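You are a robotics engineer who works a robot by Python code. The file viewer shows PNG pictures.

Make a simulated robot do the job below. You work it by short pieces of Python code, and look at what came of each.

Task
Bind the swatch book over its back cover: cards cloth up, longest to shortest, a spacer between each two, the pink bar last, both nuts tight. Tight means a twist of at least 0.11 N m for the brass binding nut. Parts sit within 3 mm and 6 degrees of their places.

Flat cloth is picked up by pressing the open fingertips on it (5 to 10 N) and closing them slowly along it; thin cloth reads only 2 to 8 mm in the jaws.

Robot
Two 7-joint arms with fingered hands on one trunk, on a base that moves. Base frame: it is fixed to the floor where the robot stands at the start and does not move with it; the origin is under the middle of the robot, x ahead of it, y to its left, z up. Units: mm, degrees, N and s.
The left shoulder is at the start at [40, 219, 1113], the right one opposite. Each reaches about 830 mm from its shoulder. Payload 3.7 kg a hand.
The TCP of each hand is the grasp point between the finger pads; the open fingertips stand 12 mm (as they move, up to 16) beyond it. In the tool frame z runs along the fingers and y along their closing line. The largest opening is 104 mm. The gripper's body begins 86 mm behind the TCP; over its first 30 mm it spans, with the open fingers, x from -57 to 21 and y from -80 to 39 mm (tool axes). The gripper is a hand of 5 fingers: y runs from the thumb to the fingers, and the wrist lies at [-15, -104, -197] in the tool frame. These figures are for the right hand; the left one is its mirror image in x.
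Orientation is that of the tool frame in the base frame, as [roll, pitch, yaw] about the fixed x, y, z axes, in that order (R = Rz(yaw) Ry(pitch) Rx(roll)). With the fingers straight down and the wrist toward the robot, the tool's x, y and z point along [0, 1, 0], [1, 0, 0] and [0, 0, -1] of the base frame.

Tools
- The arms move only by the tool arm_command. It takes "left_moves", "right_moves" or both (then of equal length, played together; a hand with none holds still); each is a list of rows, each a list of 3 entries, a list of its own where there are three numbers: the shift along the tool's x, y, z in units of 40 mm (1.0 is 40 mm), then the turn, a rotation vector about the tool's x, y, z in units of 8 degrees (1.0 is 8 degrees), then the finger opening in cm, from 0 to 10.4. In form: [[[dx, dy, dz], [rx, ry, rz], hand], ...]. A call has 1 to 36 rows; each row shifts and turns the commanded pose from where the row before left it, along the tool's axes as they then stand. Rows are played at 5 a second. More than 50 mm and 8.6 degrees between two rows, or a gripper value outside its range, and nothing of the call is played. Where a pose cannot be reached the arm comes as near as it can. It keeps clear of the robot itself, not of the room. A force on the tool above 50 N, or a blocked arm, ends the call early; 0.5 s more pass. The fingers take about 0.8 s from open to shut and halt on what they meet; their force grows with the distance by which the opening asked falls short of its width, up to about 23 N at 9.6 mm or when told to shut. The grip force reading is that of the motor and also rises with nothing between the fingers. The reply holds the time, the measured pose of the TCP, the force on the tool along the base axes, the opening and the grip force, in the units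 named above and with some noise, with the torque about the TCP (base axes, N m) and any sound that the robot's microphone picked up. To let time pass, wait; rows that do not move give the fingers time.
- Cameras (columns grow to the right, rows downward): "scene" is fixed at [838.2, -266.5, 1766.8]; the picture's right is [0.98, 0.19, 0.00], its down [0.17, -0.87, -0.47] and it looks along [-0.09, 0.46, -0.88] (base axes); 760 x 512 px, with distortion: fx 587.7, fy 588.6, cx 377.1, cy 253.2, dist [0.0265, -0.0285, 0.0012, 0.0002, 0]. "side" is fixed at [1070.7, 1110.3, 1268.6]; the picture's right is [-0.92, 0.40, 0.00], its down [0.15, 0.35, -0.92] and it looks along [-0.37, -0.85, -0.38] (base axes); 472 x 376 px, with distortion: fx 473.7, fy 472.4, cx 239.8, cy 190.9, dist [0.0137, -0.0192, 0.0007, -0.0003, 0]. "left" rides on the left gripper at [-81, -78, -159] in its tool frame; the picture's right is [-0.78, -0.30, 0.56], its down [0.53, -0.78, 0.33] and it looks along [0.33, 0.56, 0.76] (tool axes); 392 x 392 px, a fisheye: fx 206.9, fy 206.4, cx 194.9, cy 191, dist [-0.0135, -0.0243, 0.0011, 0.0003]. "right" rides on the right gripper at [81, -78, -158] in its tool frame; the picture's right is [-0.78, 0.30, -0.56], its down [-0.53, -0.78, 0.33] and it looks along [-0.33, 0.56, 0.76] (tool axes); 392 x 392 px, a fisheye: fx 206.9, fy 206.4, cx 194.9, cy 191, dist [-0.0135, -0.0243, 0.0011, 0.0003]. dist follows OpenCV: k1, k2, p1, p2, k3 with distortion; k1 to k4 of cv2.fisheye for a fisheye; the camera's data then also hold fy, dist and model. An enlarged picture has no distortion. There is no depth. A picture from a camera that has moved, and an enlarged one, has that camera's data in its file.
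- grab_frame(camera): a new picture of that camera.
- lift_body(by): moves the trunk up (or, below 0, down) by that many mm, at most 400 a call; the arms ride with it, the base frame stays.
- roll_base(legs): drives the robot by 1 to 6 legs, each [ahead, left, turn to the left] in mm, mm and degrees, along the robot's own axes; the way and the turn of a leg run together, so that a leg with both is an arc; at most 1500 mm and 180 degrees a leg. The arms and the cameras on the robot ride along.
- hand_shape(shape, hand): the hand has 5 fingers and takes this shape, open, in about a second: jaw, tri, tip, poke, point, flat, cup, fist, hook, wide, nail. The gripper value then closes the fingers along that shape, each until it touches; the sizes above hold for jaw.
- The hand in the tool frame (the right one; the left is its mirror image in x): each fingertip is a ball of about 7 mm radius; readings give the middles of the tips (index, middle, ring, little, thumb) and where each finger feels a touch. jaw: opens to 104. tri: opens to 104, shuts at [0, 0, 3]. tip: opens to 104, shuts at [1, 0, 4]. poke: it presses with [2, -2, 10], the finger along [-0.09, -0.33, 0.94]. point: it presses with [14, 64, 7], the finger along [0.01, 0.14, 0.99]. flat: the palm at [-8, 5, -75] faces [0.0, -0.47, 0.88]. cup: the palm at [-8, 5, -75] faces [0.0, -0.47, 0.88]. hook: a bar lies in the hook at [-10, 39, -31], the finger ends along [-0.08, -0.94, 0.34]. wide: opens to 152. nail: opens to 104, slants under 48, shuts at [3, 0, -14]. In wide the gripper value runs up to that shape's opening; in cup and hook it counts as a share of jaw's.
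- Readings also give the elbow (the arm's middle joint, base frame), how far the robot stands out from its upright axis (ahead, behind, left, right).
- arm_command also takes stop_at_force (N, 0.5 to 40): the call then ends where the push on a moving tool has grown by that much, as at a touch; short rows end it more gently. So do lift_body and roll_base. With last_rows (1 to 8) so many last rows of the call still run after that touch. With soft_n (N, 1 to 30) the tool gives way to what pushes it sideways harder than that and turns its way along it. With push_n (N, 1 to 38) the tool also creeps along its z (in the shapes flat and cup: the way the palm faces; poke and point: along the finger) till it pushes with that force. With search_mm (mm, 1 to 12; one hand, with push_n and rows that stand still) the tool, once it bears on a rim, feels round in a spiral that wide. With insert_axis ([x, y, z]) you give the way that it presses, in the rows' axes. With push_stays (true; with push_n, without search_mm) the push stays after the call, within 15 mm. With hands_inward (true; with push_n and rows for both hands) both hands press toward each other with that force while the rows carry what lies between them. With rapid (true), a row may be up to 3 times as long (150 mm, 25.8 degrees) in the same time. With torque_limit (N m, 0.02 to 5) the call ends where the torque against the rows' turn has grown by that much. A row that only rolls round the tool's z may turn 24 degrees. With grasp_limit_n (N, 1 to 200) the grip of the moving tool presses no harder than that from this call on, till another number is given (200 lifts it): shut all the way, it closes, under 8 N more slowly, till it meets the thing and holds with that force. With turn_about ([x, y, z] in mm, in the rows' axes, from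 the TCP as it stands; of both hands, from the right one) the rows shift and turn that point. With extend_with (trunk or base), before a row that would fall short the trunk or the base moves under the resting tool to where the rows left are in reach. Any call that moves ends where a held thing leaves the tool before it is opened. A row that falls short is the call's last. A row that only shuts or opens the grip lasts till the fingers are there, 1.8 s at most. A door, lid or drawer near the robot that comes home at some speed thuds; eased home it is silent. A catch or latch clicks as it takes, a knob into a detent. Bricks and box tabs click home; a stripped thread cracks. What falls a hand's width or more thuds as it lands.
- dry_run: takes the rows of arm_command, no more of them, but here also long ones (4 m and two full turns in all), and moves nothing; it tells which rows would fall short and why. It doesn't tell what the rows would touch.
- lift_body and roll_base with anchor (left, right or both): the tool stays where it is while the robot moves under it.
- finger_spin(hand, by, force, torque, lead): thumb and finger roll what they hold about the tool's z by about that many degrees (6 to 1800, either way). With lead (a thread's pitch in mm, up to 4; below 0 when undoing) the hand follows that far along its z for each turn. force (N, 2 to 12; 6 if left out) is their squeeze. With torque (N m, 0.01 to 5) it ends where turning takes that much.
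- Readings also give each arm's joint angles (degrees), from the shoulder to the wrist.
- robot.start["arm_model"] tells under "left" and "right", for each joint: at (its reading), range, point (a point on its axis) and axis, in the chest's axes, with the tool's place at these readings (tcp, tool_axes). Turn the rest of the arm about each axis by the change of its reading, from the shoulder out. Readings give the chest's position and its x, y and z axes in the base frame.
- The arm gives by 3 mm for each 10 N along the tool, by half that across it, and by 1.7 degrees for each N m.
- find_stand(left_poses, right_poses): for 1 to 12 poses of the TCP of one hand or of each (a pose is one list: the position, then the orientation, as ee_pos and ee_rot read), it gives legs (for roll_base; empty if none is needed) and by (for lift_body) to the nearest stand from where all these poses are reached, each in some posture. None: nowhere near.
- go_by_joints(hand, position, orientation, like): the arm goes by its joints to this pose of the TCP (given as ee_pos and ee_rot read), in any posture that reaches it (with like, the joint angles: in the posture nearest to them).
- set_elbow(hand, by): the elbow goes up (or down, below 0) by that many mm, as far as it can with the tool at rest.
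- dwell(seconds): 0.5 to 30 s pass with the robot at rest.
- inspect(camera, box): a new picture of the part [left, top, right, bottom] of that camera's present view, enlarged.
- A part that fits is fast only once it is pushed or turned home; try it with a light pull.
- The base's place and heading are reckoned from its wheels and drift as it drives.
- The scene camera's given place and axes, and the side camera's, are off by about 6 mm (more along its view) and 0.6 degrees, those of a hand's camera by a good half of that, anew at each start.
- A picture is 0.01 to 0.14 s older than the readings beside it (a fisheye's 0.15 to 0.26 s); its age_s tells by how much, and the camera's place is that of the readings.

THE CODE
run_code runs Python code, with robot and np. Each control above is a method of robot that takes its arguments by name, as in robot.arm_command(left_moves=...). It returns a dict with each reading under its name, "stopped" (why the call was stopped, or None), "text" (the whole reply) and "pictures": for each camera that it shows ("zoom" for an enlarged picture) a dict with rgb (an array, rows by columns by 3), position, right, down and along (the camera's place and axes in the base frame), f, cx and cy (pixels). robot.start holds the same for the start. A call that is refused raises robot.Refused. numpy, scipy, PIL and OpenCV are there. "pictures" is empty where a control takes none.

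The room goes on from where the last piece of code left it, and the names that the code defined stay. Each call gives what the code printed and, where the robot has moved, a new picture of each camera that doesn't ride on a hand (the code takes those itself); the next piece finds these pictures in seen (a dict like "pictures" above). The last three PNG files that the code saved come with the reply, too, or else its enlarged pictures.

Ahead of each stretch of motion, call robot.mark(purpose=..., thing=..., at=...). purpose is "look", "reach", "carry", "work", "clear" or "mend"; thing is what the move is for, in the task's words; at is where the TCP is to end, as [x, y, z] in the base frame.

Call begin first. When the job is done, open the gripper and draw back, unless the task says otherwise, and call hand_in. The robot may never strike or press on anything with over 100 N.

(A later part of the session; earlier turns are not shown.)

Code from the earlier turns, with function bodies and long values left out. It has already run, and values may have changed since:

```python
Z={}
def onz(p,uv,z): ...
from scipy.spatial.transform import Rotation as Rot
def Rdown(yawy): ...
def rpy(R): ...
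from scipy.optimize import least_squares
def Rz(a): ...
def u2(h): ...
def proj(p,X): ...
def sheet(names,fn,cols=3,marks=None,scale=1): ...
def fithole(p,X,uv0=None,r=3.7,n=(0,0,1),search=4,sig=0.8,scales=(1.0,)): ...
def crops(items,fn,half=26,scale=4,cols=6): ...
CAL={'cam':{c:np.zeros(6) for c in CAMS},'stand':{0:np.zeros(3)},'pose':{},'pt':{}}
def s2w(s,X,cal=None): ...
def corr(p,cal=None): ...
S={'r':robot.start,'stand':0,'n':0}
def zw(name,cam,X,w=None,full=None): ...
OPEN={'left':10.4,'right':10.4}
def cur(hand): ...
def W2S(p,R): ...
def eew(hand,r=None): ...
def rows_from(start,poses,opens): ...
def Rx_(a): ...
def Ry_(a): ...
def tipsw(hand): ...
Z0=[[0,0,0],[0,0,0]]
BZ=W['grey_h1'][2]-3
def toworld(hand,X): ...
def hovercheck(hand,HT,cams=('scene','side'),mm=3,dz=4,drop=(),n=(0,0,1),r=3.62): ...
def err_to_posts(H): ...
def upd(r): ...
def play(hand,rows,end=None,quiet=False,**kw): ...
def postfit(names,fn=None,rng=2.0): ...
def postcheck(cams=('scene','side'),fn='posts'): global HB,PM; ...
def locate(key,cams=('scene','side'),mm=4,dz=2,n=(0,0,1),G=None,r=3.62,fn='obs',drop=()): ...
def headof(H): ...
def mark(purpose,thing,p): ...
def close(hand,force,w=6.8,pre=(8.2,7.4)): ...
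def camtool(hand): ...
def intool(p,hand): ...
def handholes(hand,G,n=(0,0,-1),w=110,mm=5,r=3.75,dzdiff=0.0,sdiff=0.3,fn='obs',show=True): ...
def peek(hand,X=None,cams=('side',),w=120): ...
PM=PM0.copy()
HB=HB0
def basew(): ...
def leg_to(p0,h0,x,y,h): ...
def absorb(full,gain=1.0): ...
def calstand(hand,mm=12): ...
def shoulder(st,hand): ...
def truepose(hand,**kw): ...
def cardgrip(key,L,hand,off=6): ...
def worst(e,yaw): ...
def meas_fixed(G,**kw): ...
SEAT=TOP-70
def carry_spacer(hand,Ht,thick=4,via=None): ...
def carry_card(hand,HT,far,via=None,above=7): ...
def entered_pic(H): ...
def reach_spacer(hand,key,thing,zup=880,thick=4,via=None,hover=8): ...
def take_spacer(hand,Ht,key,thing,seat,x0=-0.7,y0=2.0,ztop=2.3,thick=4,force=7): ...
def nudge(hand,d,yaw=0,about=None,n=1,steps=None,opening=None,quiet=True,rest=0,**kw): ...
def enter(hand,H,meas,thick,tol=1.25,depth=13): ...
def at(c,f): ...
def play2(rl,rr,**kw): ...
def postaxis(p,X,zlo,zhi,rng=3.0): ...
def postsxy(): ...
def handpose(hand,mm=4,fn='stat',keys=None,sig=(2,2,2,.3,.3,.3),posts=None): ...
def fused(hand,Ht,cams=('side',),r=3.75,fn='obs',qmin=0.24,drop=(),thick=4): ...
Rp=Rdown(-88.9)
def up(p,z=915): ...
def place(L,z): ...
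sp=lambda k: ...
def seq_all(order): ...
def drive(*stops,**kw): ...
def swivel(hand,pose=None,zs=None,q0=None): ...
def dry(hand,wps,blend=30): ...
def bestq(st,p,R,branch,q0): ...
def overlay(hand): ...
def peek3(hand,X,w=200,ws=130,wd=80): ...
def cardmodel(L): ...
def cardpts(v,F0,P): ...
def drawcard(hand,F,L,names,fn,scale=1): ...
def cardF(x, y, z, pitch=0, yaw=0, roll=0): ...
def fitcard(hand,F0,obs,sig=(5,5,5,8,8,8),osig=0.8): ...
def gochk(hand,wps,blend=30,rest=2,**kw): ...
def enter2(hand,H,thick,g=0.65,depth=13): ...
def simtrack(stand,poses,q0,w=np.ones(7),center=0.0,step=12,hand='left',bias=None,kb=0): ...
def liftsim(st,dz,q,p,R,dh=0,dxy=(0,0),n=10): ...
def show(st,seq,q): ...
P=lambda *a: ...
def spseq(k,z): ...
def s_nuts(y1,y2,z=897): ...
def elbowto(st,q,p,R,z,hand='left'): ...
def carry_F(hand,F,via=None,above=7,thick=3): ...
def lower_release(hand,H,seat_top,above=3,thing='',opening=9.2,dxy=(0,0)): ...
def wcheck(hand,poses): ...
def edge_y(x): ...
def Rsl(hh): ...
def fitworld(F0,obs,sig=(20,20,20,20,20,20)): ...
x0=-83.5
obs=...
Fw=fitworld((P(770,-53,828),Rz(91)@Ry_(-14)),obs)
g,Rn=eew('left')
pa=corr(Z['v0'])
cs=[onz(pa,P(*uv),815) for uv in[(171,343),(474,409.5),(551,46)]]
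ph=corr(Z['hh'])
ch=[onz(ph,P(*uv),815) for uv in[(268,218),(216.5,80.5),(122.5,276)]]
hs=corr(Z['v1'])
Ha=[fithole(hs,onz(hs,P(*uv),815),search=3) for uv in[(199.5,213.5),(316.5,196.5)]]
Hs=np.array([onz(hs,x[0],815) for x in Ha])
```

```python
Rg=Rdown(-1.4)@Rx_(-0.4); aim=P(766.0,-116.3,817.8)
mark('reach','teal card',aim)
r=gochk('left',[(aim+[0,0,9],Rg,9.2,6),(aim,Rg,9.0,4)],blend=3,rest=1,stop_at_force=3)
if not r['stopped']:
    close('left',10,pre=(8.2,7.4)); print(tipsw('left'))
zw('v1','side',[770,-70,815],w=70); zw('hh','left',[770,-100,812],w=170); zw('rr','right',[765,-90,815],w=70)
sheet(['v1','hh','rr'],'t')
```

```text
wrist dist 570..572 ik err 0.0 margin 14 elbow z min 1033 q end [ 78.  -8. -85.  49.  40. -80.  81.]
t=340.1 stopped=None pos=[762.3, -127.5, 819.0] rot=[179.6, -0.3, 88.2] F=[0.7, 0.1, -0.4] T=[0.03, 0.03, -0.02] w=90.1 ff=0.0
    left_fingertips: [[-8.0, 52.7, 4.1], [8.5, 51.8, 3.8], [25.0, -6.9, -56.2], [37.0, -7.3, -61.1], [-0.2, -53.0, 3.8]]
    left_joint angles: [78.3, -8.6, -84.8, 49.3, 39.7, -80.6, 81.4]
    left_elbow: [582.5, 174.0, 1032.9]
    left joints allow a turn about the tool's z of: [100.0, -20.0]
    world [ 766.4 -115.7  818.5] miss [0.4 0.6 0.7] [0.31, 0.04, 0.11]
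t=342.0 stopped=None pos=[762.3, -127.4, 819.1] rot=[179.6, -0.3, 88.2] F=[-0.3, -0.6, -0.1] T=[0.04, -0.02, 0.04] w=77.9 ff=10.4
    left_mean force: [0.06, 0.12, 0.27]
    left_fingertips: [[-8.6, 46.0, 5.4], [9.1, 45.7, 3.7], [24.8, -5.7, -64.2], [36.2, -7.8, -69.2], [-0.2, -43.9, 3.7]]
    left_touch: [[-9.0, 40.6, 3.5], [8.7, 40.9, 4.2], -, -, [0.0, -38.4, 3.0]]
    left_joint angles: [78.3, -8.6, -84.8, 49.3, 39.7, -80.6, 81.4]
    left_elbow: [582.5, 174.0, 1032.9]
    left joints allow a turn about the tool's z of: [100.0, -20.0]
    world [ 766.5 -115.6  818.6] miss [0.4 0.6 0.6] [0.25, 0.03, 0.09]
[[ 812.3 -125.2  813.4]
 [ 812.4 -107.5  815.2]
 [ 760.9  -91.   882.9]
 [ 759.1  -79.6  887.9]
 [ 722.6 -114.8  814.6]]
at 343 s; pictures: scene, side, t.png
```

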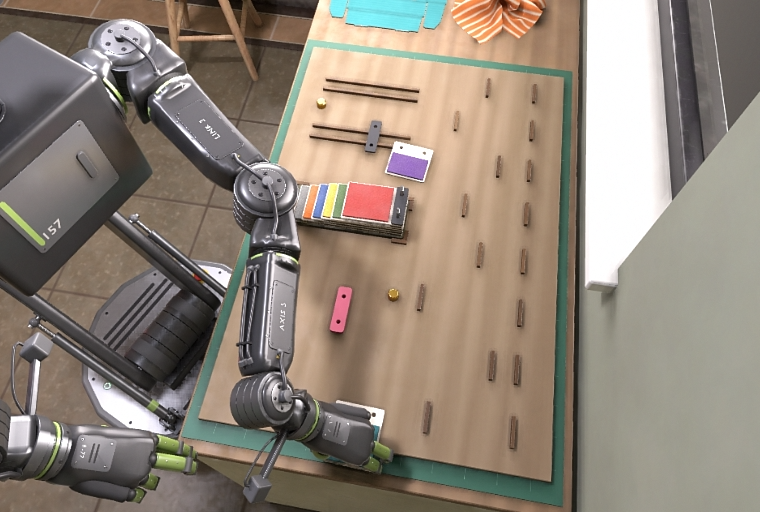

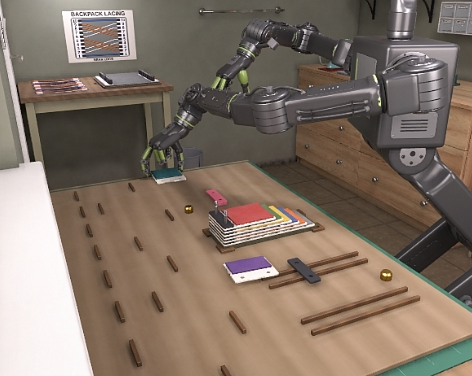

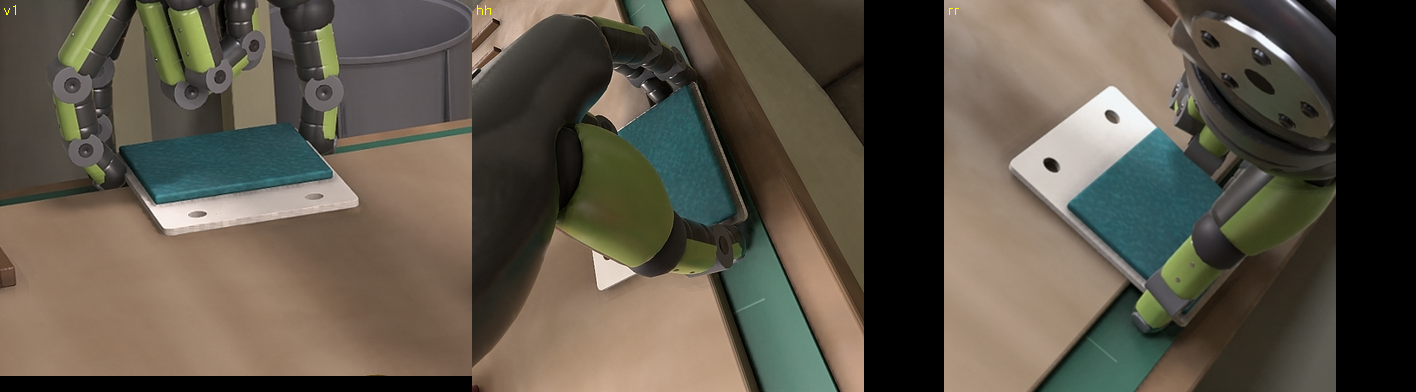

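```python
mark('carry','teal card',place(96,SEAT+47))
g,Rn=eew('left')
gochk('left',[(g+[0,1,14],Rn,None,5),(g+[0,32,30],Rn,None,10)],blend=8,rest=2)
F=cardF(66.5,1.0,2.5,1)
zw('v0','scene',toworld('left',[[20,0,0]])[0]); zw('v1','side',toworld('left',[[30,0,0]])[0],w=70); zw('hh','left',toworld('left',[[15,0,0]])[0],w=150);zw('rr','right',toworld('left',[[30,0,0]])[0],w=70)
drawcard('left',F,96,['v0','v1'],'t'); drawcard('left',F,96,['hh','rr'],'t1',scale=2)
```

```text
wrist dist 543..571 ik err 0.0 margin 15 elbow z min 1034 q end [ 80.  -1. -83.  62.  41. -86.  83.]
t=344.5 stopped=None pos=[762.9, -93.5, 847.6] rot=[179.6, -0.2, 88.2] F=[-0.4, 0.4, -0.2] T=[-0.05, 0.01, 0.0] w=77.8 ff=10.0
    left_mean force: [-0.35, 0.01, -0.18]
    left_fingertips: [[-8.6, 46.0, 5.4], [9.1, 45.7, 3.7], [25.3, -5.2, -65.9], [36.5, -5.6, -70.0], [-0.2, -43.9, 3.7]]
    left_touch: [[-9.2, 41.3, 4.1], [8.6, 40.3, 4.3], -, -, [-1.0, -39.4, 2.8]]
    left_joint angles: [79.9, -0.5, -82.7, 62.8, 40.5, -86.8, 82.7]
    left_elbow: [603.9, 217.4, 1038.7]
    left joints allow a turn about the tool's z of: [110.0, -40.0]
    world [767.1 -82.5 847.3] miss [ 0.6  1.1 -1.2] [-0.09, -0.08, -0.0]
at 345 s; pictures: scene, side, t.png, t1.png
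```

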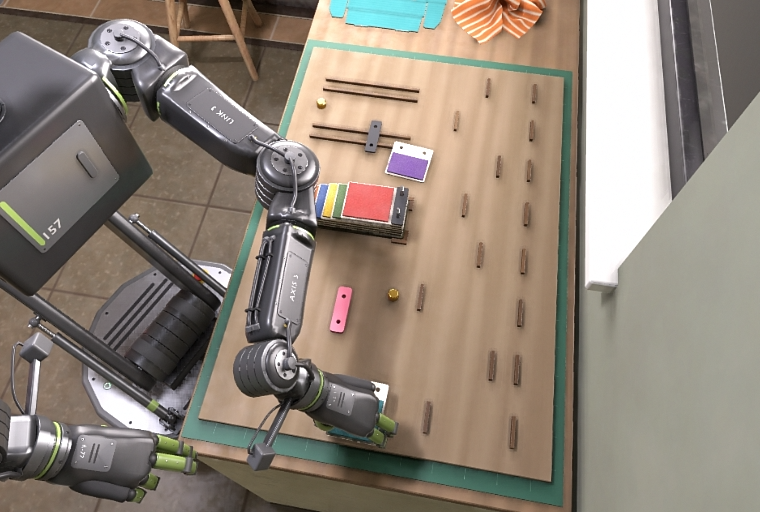

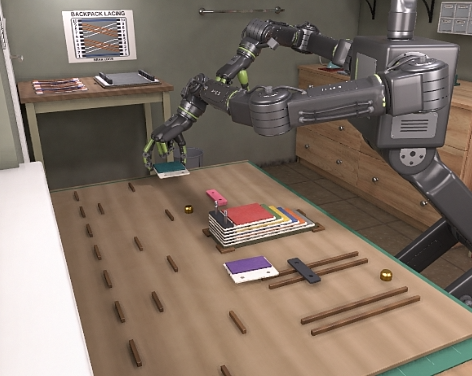

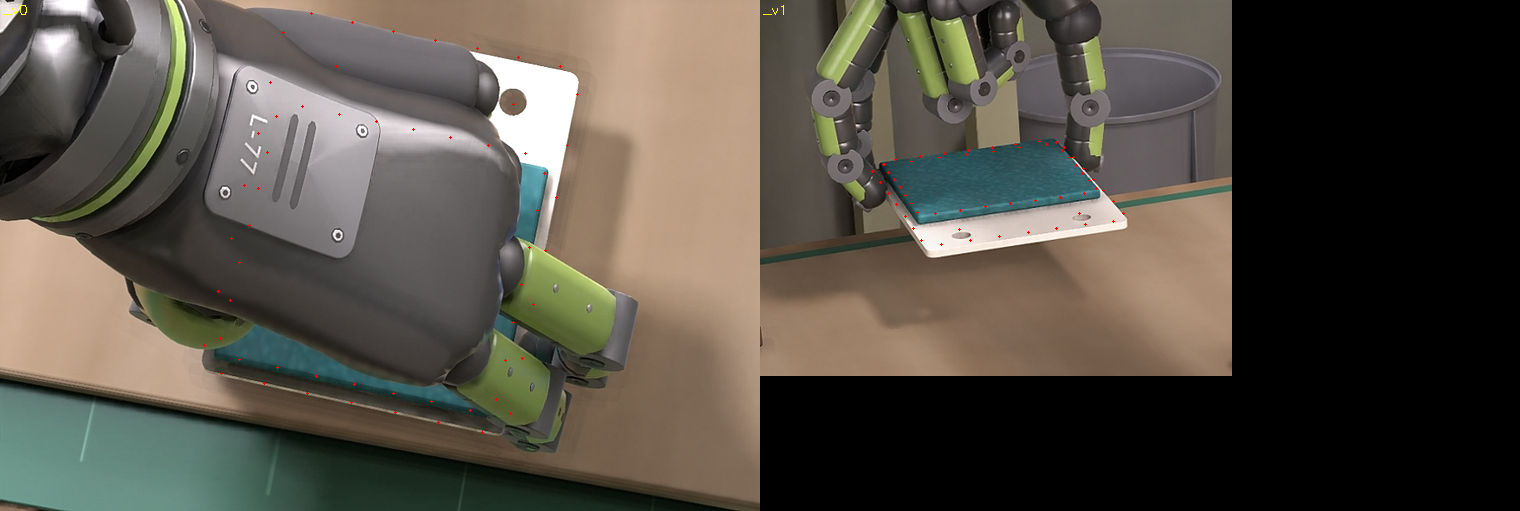

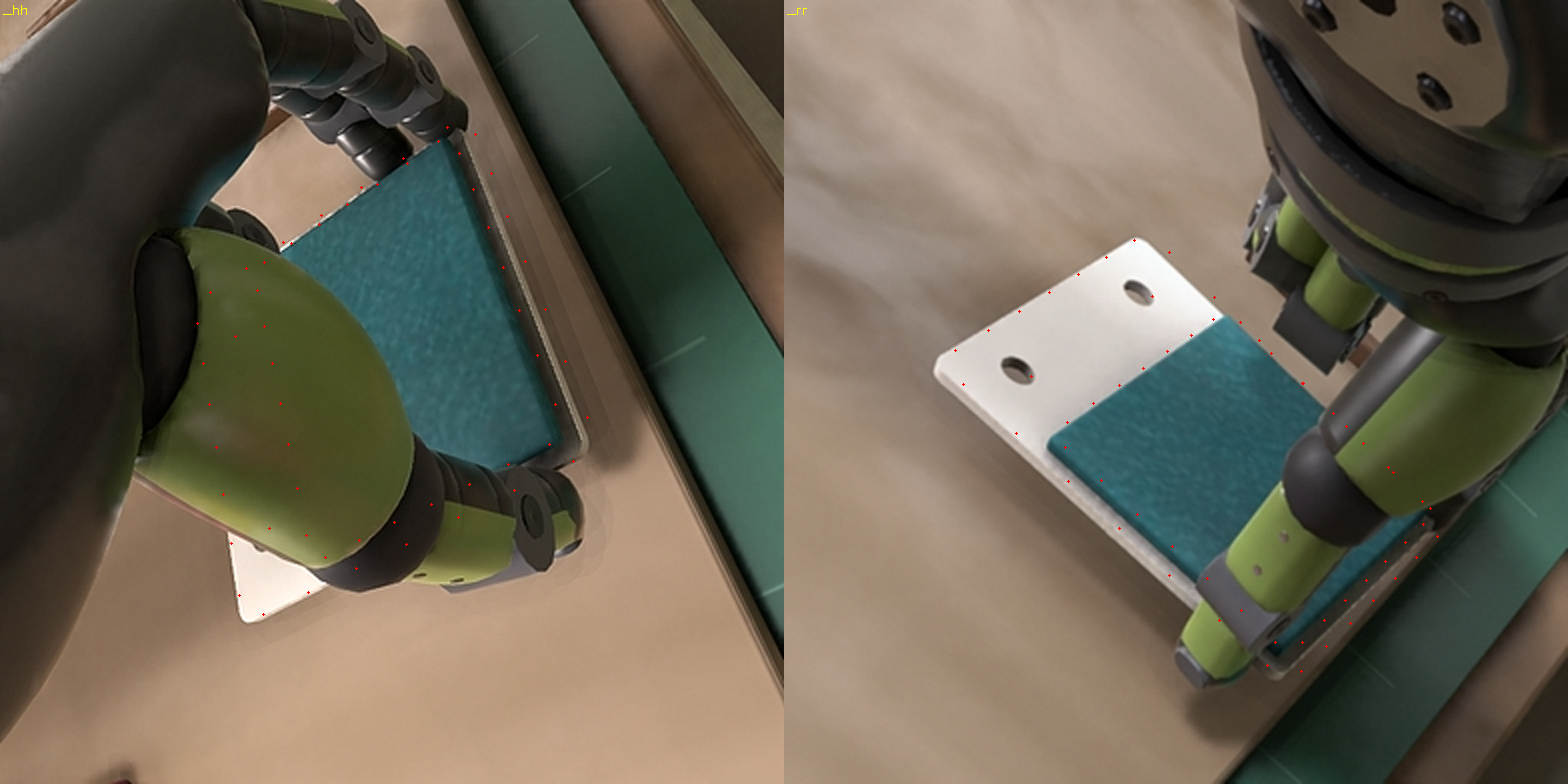

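```python
obs=[('v1',[0,-24,0],(201,235.5)),('v1',[0,24,0],(321.5,217)),('v0',[0,-24,0],(513,101.5)),('v0',[12.5,-40,0],(580,73)),('v0',[-83.5,40,0],(200.5,369)),('hh',[-83.5,40,0],(296,226)),('hh',[12.5,40,0],(121,313))]
F=fitcard('left',F,obs); HT=cardpts(np.zeros(6),F,[[0,-24,0],[0,24,0]])
carry_F('left',F,above=8)
H,fits=hovercheck('left',HT,mm=5); err_to_posts(H)
```

```text
res [-0.5, 0.4, -1.1, 0.0, -0.7, 2.1, 0.8, -2.3, -1.1, -0.8, 0.6, -1.2, 0.0, 1.0] offset [-1.2  0.1  0.3]
origin [68.1  0.5  4.3] rot (tool axes) [ 1.2 -1.6 -0.4]
[701.4 317.8 900. ] [178.8  -1.6   1. ]
wrist dist 369..537 ik err 0.0 margin 24 elbow z min 1042 q end [ 70.  82. -68. 108. 115. -65. -49.]
t=350.4 stopped=None pos=[699.0, 307.0, 898.1] rot=[178.9, -1.5, 0.4] F=[0.9, 0.9, 0.8] T=[0.04, 0.02, 0.03] w=76.5 ff=10.3
    left_mean force: [-0.06, -0.01, -0.28]
    left_fingertips: [[-7.6, 46.1, 3.8], [9.1, 45.7, 3.7], [25.3, -5.2, -65.9], [36.5, -5.6, -70.0], [-0.7, -43.6, 2.6]]
    left_touch: [[-8.0, 39.8, 3.3], [7.9, 41.5, 5.4], -, -, [-0.2, -39.4, 3.3]]
    left_joint angles: [69.0, 81.9, -66.4, 108.4, 114.3, -64.9, -47.9]
    left_elbow: [496.8, 619.4, 1079.1]
    left joints allow a turn about the tool's z of: [150.0, -180.0]
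    world [699.8 318.5 897.4] miss [-1.7  0.7 -2.5] [0.1, 0.07, -0.09]
holes [[771.06, 288.89, 894.97], [769.6, 336.86, 894.37]] n 2 res px [-0.0, 0.0, 0.0, -0.0] sd [0.26, 1.93, 3.07, 0.25, 1.94, 2.83]
holes minus posts: dx 0.66 dy -5.51 dz 5.12 yaw 0.36, height diff -0.61
at 350 s; pictures: scene, side, obs.png, t.png
```

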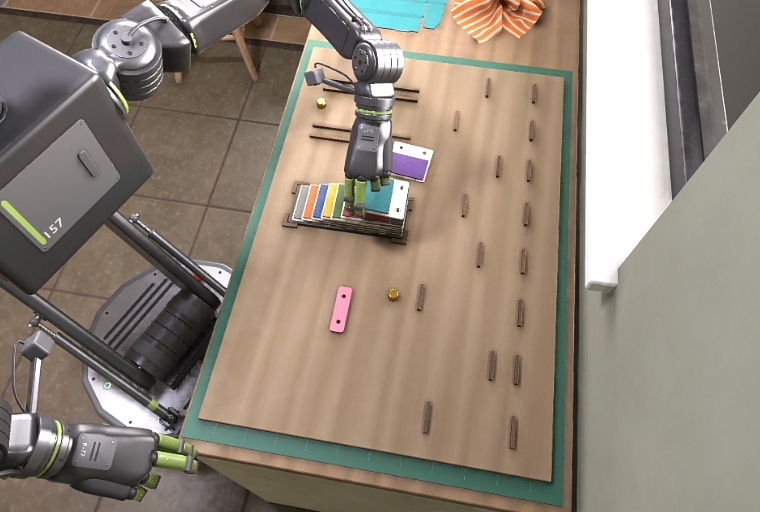

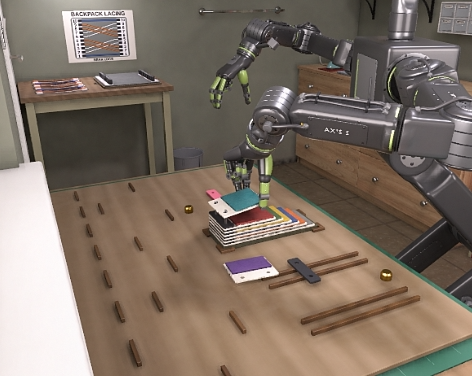

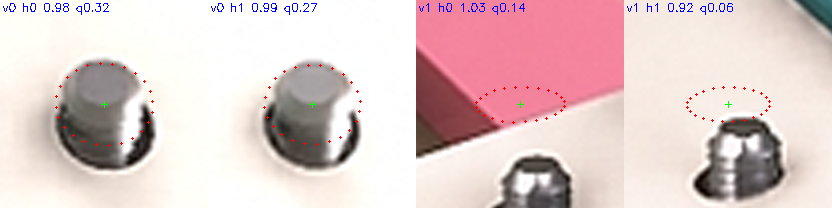

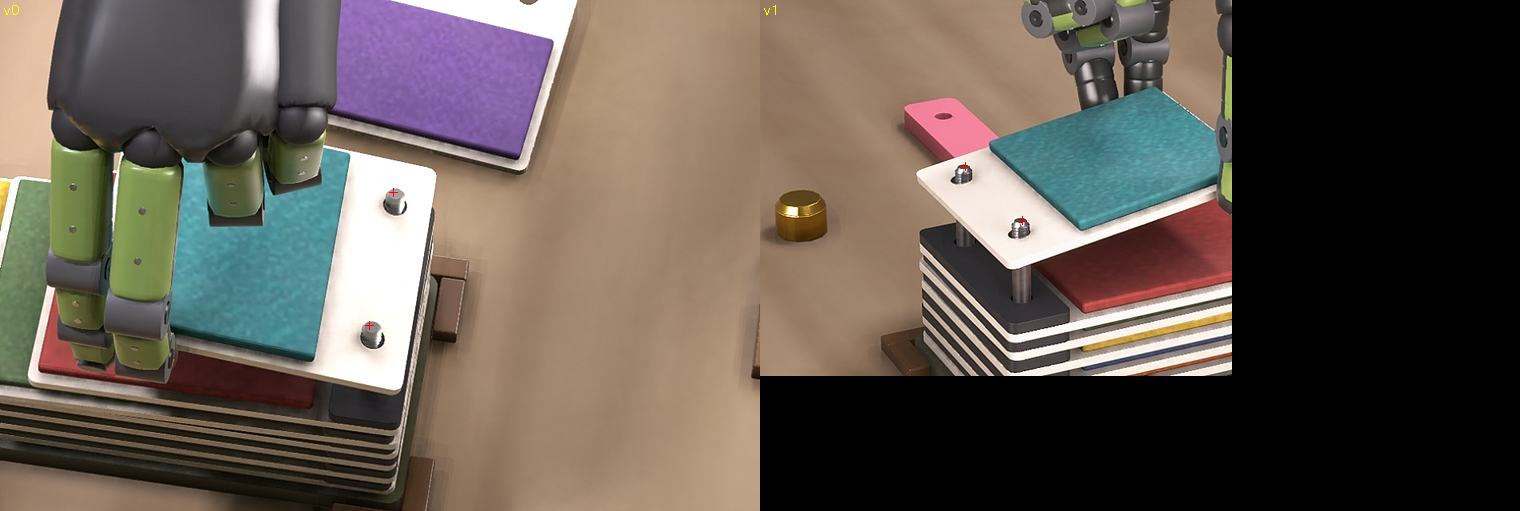

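```python
zw('hh','left',toworld('left',[[15,0,0]])[0],w=150); zw('v1','side',[735,318,890],w=79); zw('v0','scene',[740,318,890])
F=cardF(68,0.5,13,10)
drawcard('left',F,96,['v0','v1'],'t'); drawcard('left',F,96,['hh'],'t1',scale=2)
postcheck(); print(PM,HB)
```

```text
posts moved [[0.7, 0.0], [0.9, -0.1]]
[769.7 318.4 889.6] 1.3831758052912022
at 350 s; pictures: t.png, t1.png, posts.png
```

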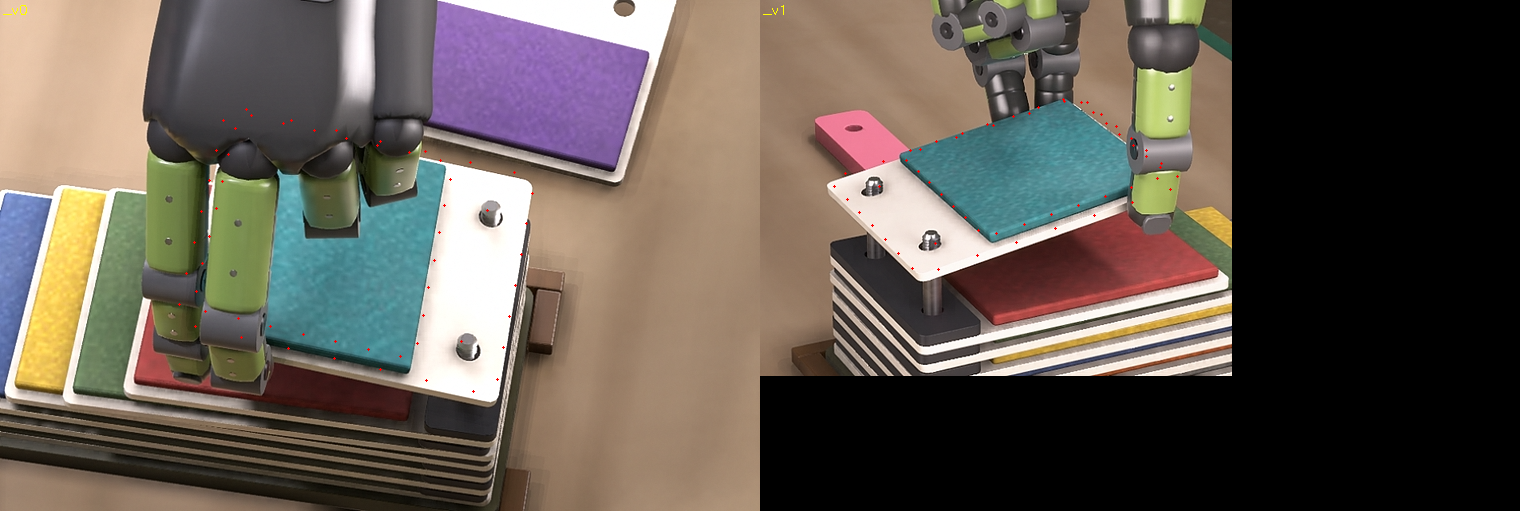

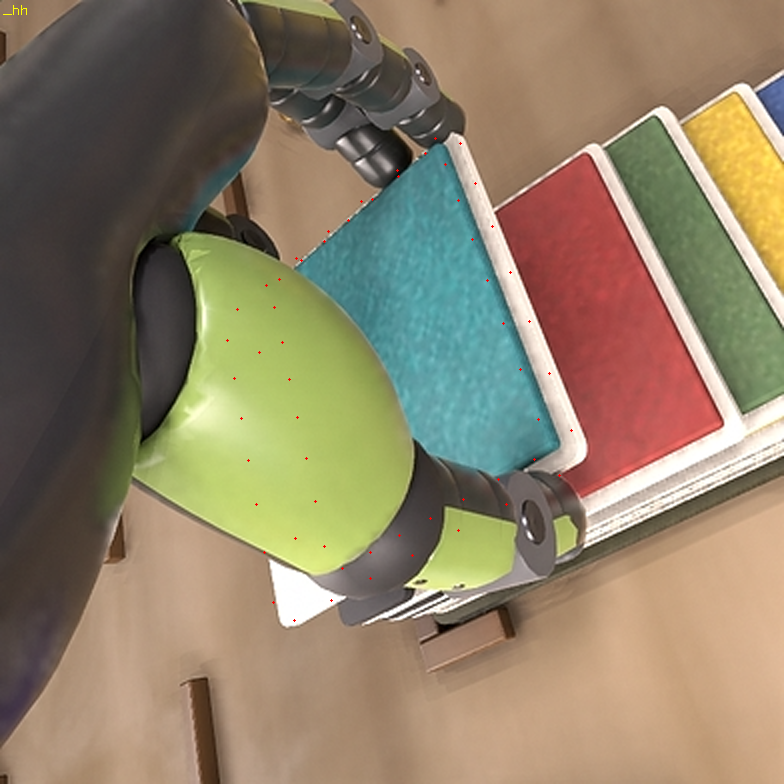

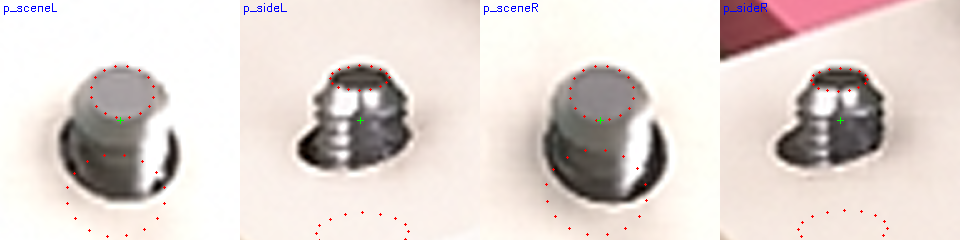

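```python
obs=[('v1',[12.5,-40,0],(66.5,182)),('v1',[12.5,40,0],(162,276.5)),('v0',[12.5,40,0],(533.5,181)),('v0',[12.5,-40,0],(497,403.5)),('hh',[-83.5,40,0],(295,228.5)),('hh',[12.5,40,0],(142.5,315)),('hh',[-83.5,-40,0],(229,64))]
F=fitcard('left',F,obs); p0,R0=cur('left'); pw=s2w(S['stand'],p0); Rw=Rz(CAL['stand'][S['stand']][2])@R0
Rcw=Rw@F[1]; print('card rpy',rpy(Rcw)); th=np.degrees(np.arcsin(-Rcw[2,0])); piv=pw+Rw@F[0]; print(th,piv)
ax=np.r_[u2(HB+90),0]; zh=884.4
def pose_at(f,dz):
    Q=Rot.from_rotvec(-ax*th*f*0.95,degrees=True).as_matrix(); return piv+Q@(pw-piv)-[0.3*f,0,dz],Q@Rw
ps=[pose_at(f,dz) for f,dz in[(.15,.3),(.4,1),(.7,2),(.92,3),(1,4.5),(1,6.5),(1,9),(1,12),(1,14.5),(1,zh-(SEAT+45+3))]]
r=play('left',rows_from(cur('left'),[W2S(a_,b_) for a_,b_ in ps],[OPEN['left']]*len(ps))+[Z0+[OPEN['left']]],stop_at_force=3)
zw('v1','side',[735,318,875],w=79); zw('v0','scene',[740,318,875]); sheet(['v0','v1'],'t',cols=2)
```

```text
res [-1.0, 1.3, -2.2, 0.3, -1.2, 0.0, -1.3, -1.9, 0.3, -0.5, -0.7, 0.2, -0.1, -0.7] offset [-0.4  1.4 -0.8]
origin [68.3  0.1 15.4] rot (tool axes) [ 0.5 -9.  -0.9]
card rpy [-0.7  7.5  1.7]
7.5070986197718925 [769.9 318.6 886. ]
t=352.8 stopped=None pos=[699.1, 308.2, 871.9] rot=[178.6, -8.8, 0.6] F=[-0.2, 0.5, 1.0] T=[0.03, -0.04, 0.06] w=76.8 ff=10.1
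    left_fingertips: [[-9.1, 45.6, 4.2], [9.2, 46.2, 2.6], [25.3, -5.2, -65.9], [36.5, -5.6, -70.0], [-0.3, -43.7, 2.6]]
    left_touch: [[-9.5, 41.4, 3.8], [9.3, 40.7, 3.1], -, -, [0.4, -39.0, 3.2]]
    left_joint angles: [65.0, 85.4, -68.3, 114.3, 108.5, -54.3, -49.7]
    left_elbow: [480.2, 627.5, 1082.0]
    left joints allow a turn about the tool's z of: [160.0, -170.0]
    world [700.2 319.1 871.6] miss [ 0.5  1.3 -2.5] [-0.14, -0.18, 0.14]
at 353 s; pictures: scene, side, t.png
```

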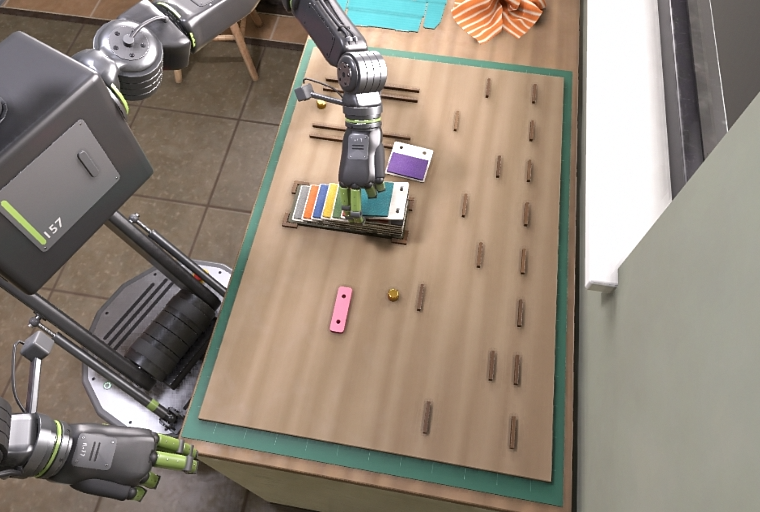

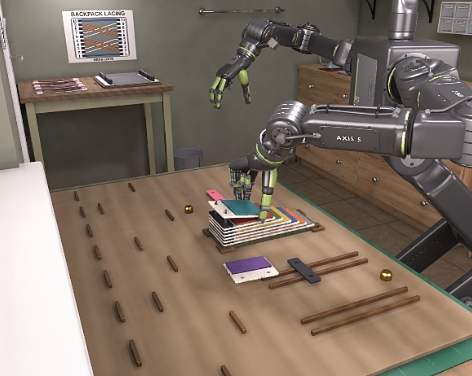

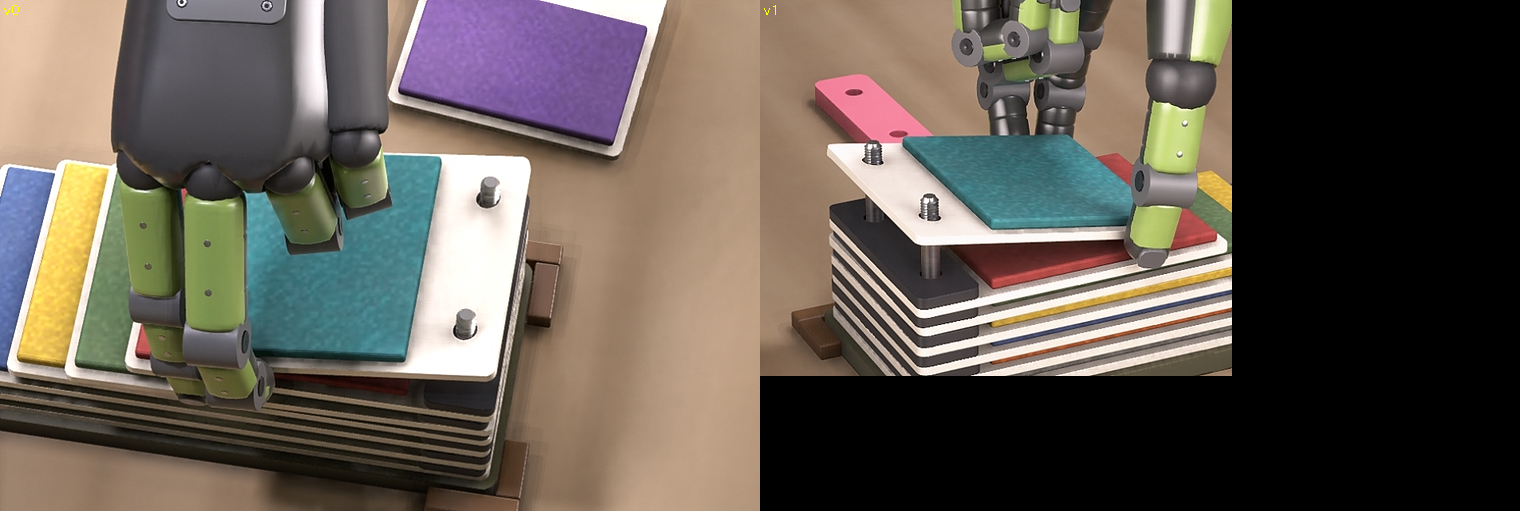

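```python
postcheck(); print(PM,HB)
it=[]
for nm in('v0','v1'):
    pz=corr(Z[nm])
    for X in postsxy():
        X=np.r_[X[:2],881.3]; uv=proj(pz,X); E=proj(pz,np.array([X+3.65*np.array([np.cos(t)*.985,np.sin(t),np.cos(t)*.17]) for t in np.linspace(0,2*np.pi,24,endpoint=False)])); it.append((nm,pz,uv,E))
crops(it,'obs',half=26,scale=7,cols=4)
zw('hh','left',toworld('left',[[15,0,0]])[0],w=150); sheet(['hh'],'t1',scale=2)
```

```text
posts moved [[0.8, -0.8], [0.9, -1.0]]
[769.7 317.5 889.6] 1.261406647601632
at 353 s; pictures: posts.png, obs.png, t1.png
```

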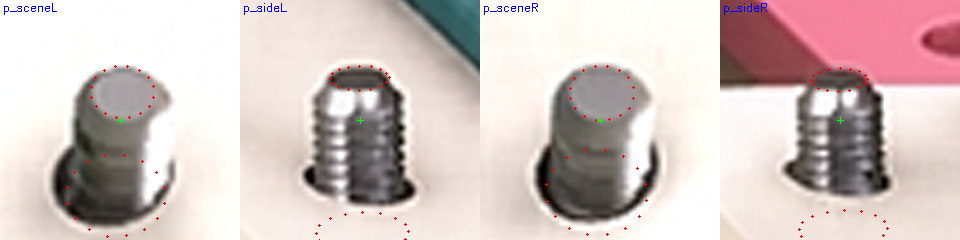

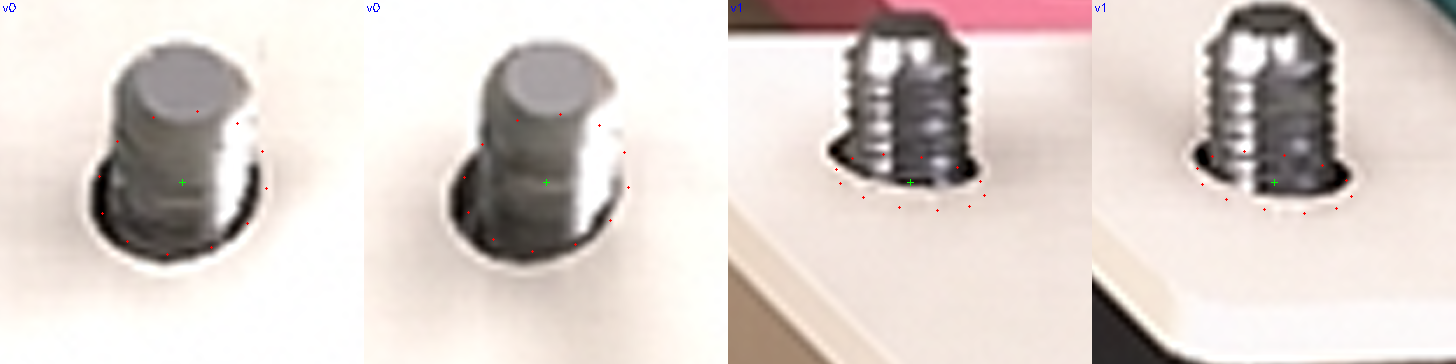

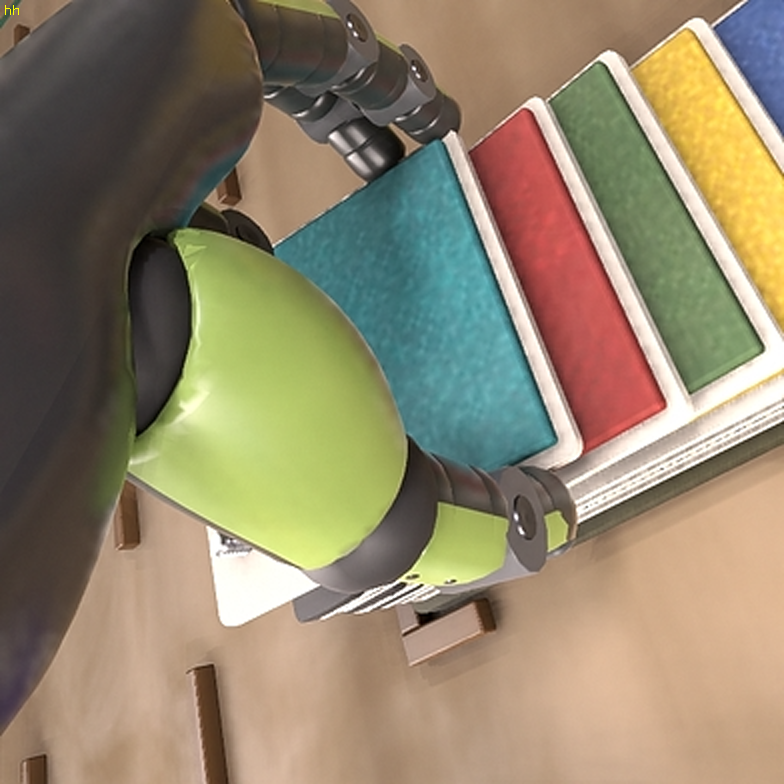

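```python
nudge('left',[0.3,0.7,-1.5],steps=[1],rest=1)
mark('clear','teal card',eew('left')[0]+[0,0,35])
r=play('left',[Z0+[8.2],Z0+[9.2],Z0+[9.2]],quiet=True)
zw('v1','side',[735,318,875],w=79); zw('v0','scene',[740,318,875]); sheet(['v0','v1'],'t',cols=2,marks={n:[proj(corr(Z[n]),np.r_[X[:2],SEAT+45]) for X in postsxy()] for n in('v0','v1')})
```

```text
at 356 s; pictures: scene, side, t.png
```

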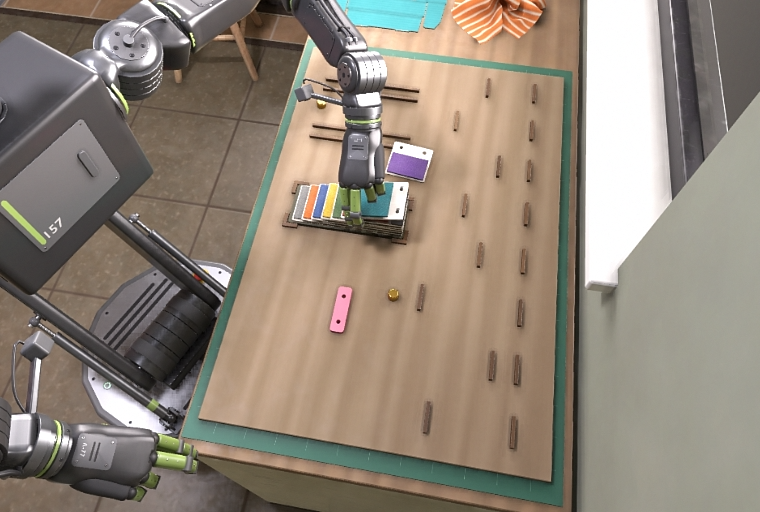

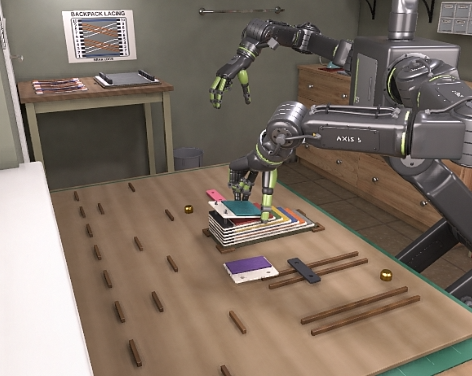

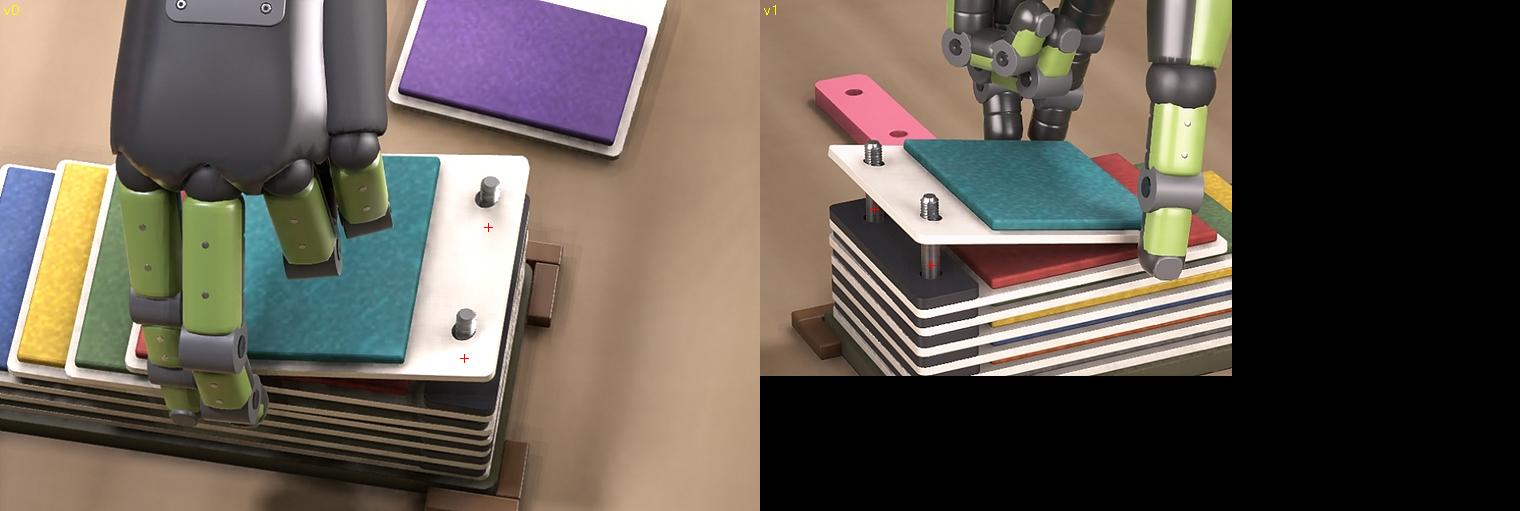

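```python
postcheck(); print(PM,HB)
it=[]
for nm in('v0','v1'):
    pz=corr(Z[nm])
    for X in postsxy():
        X=np.r_[X[:2],882.3]; uv=proj(pz,X); E=proj(pz,np.array([X+3.65*np.array([np.cos(t)*.978,np.sin(t),np.cos(t)*.21]) for t in np.linspace(0,2*np.pi,24,endpoint=False)])); it.append((nm,pz,uv,E))
crops(it,'obs',half=26,scale=7,cols=4)
```

```text
posts moved [[0.9, -0.7], [0.9, -1.0]]
[769.8 317.6 889.6] 1.1401307655652744
at 356 s; pictures: posts.png, obs.png
```

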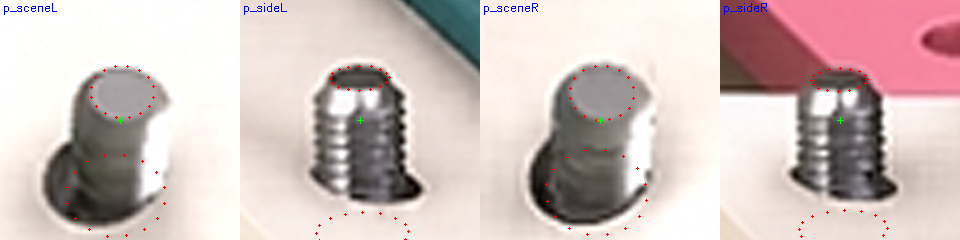

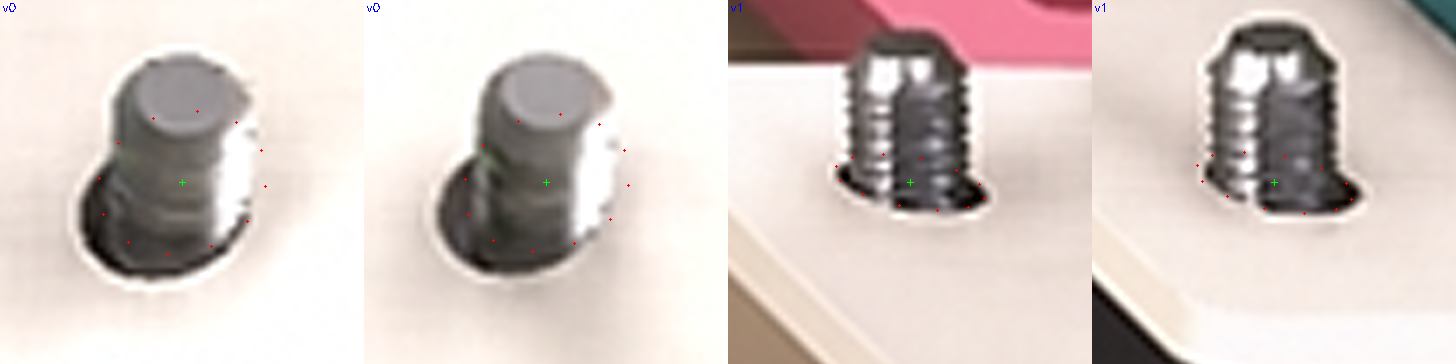

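```python
p,R,full=truepose('left',keys=['pink','purple'],mm=4); g,Rn=eew('left'); bias=g-p; print('true',p,'bias',bias)
Rg=Rz(HB-1.1)@Ry_(-10.5)@Rp@Rx_(-0.4); print(Rg)
aim=P(756.5,PM[1]+0.6,881.2)+bias*[1,1,0.7]
mark('mend','teal card',aim)
gochk('left',[(aim,Rg,9.2,10)],rest=2)
p,R,full=truepose('left',keys=['pink','purple'],mm=4); print('true',p,rpy(R)); print(np.array(S['r']['left_fingertips'])@R.T+p)
zw('v1','side',[750,318,875],w=79); zw('hh','left',[760,318,878],w=120); sheet(['v1','hh'],'t',scale=1.6)
```

```text
hand pose fix [-0.09, -1.41, 0.27, 0.0, -0.0, -0.0] n 2 0 ['pink'] rms 0.13
true [699.3 316.  870.7] bias [0.  2.2 0.5]
[[ 1.   0.   0.2]
 [ 0.  -1.  -0. ]
 [ 0.2  0.  -1. ]]
wrist dist 373..416 ik err 0.0 margin 31 elbow z min 1068 q end [ 68.  78. -67. 102. 108. -60. -54.]
t=357.5 stopped=None pos=[756.0, 309.6, 879.6] rot=[179.0, -10.4, 0.7] F=[-0.5, -0.1, 0.0] T=[-0.02, -0.03, 0.05] w=91.9 ff=0.1
    left_mean force: [0.15, -0.24, 0.23]
    left_fingertips: [[-9.0, 53.1, 3.8], [8.7, 53.0, 3.4], [25.4, -7.0, -55.0], [35.3, -8.1, -62.4], [0.6, -53.5, 3.0]]
    left_joint angles: [71.0, 78.7, -71.0, 102.2, 109.4, -58.5, -54.8]
    left_elbow: [509.0, 606.9, 1072.4]
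    left joints allow a turn about the tool's z of: [150.0, -180.0]
    world [756.2 320.8 879.9] miss [-0.3  0.4 -1.7] [-0.38, 0.03, -0.1]
hand pose fix [-0.09, -1.17, 0.15, 0.01, 0.0, 0.09] n 2 0 ['pink'] rms 0.13
true [756.  319.1 880.3] [179.  -10.5   1.2]
[[748.8 265.8 875.8]
 [766.1 266.3 879.5]
 [770.8 327.4 938.9]
 [779.2 328.8 948. ]
 [756.3 372.6 876.6]]
at 358 s; pictures: scene, side, stat.png, t.png
```

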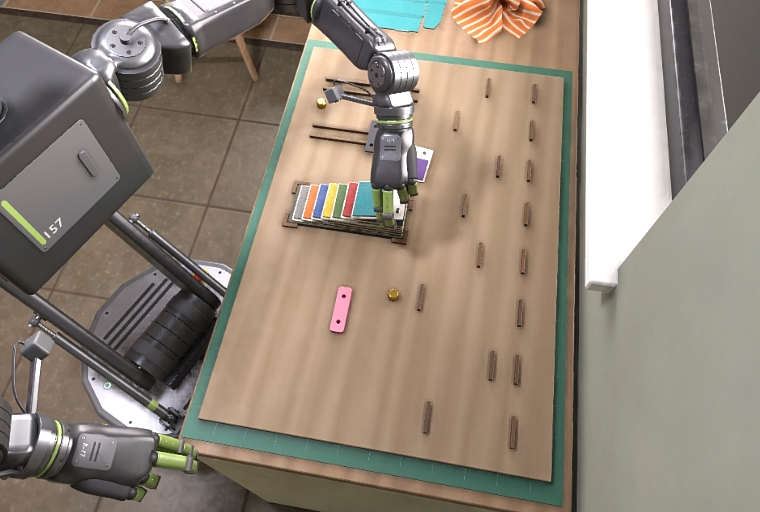

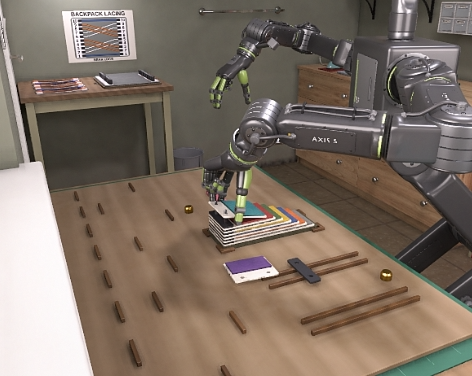

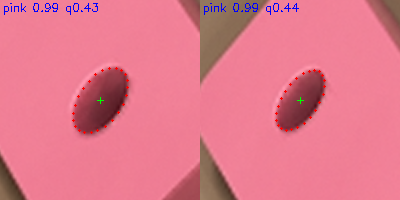

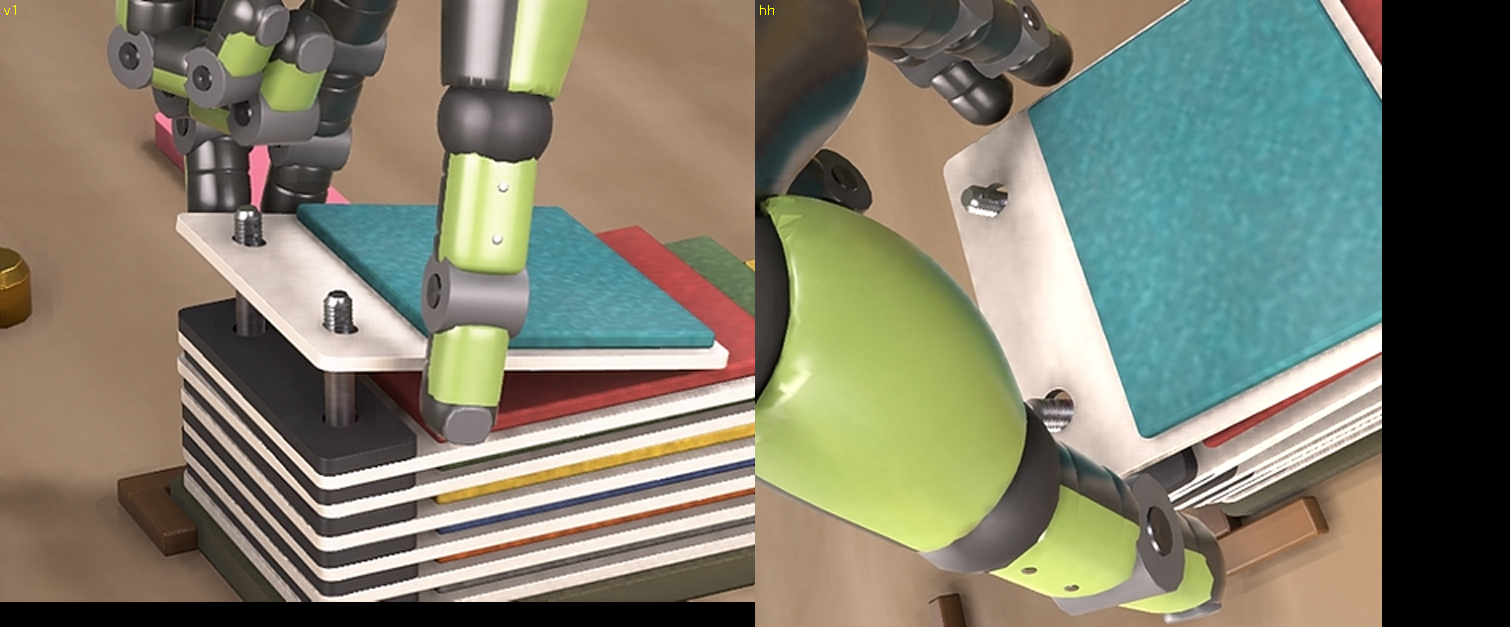

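```python
close('left',5,w=7.2,pre=(8.4,7.8))
zw('v1','side',[750,318,875],w=79); zw('hh','left',[760,318,878],w=120); sheet(['v1','hh'],'t',scale=1.6)
```

```text
t=360.3 stopped=None pos=[755.9, 309.8, 879.4] rot=[179.1, -10.4, 0.7] F=[-0.1, 0.9, 0.1] T=[-0.03, 0.03, 0.01] w=72.8 ff=0.2
    left_mean force: [0.11, -0.08, -0.01]
    left_fingertips: [[-8.2, 42.6, 4.0], [8.8, 43.2, 3.7], [25.4, -7.0, -55.0], [35.3, -8.1, -62.4], [-0.7, -44.0, 3.4]]
    left_joint angles: [71.0, 78.7, -71.0, 102.2, 109.4, -58.5, -54.8]
    left_elbow: [509.0, 606.9, 1072.4]
    left joints allow a turn about the tool's z of: [150.0, -180.0]
    world [756.1 321.  879.7] miss [-0.3  0.5 -1.6] [-0.26, 0.03, -0.06]
at 360 s; pictures: scene, side, t.png
```

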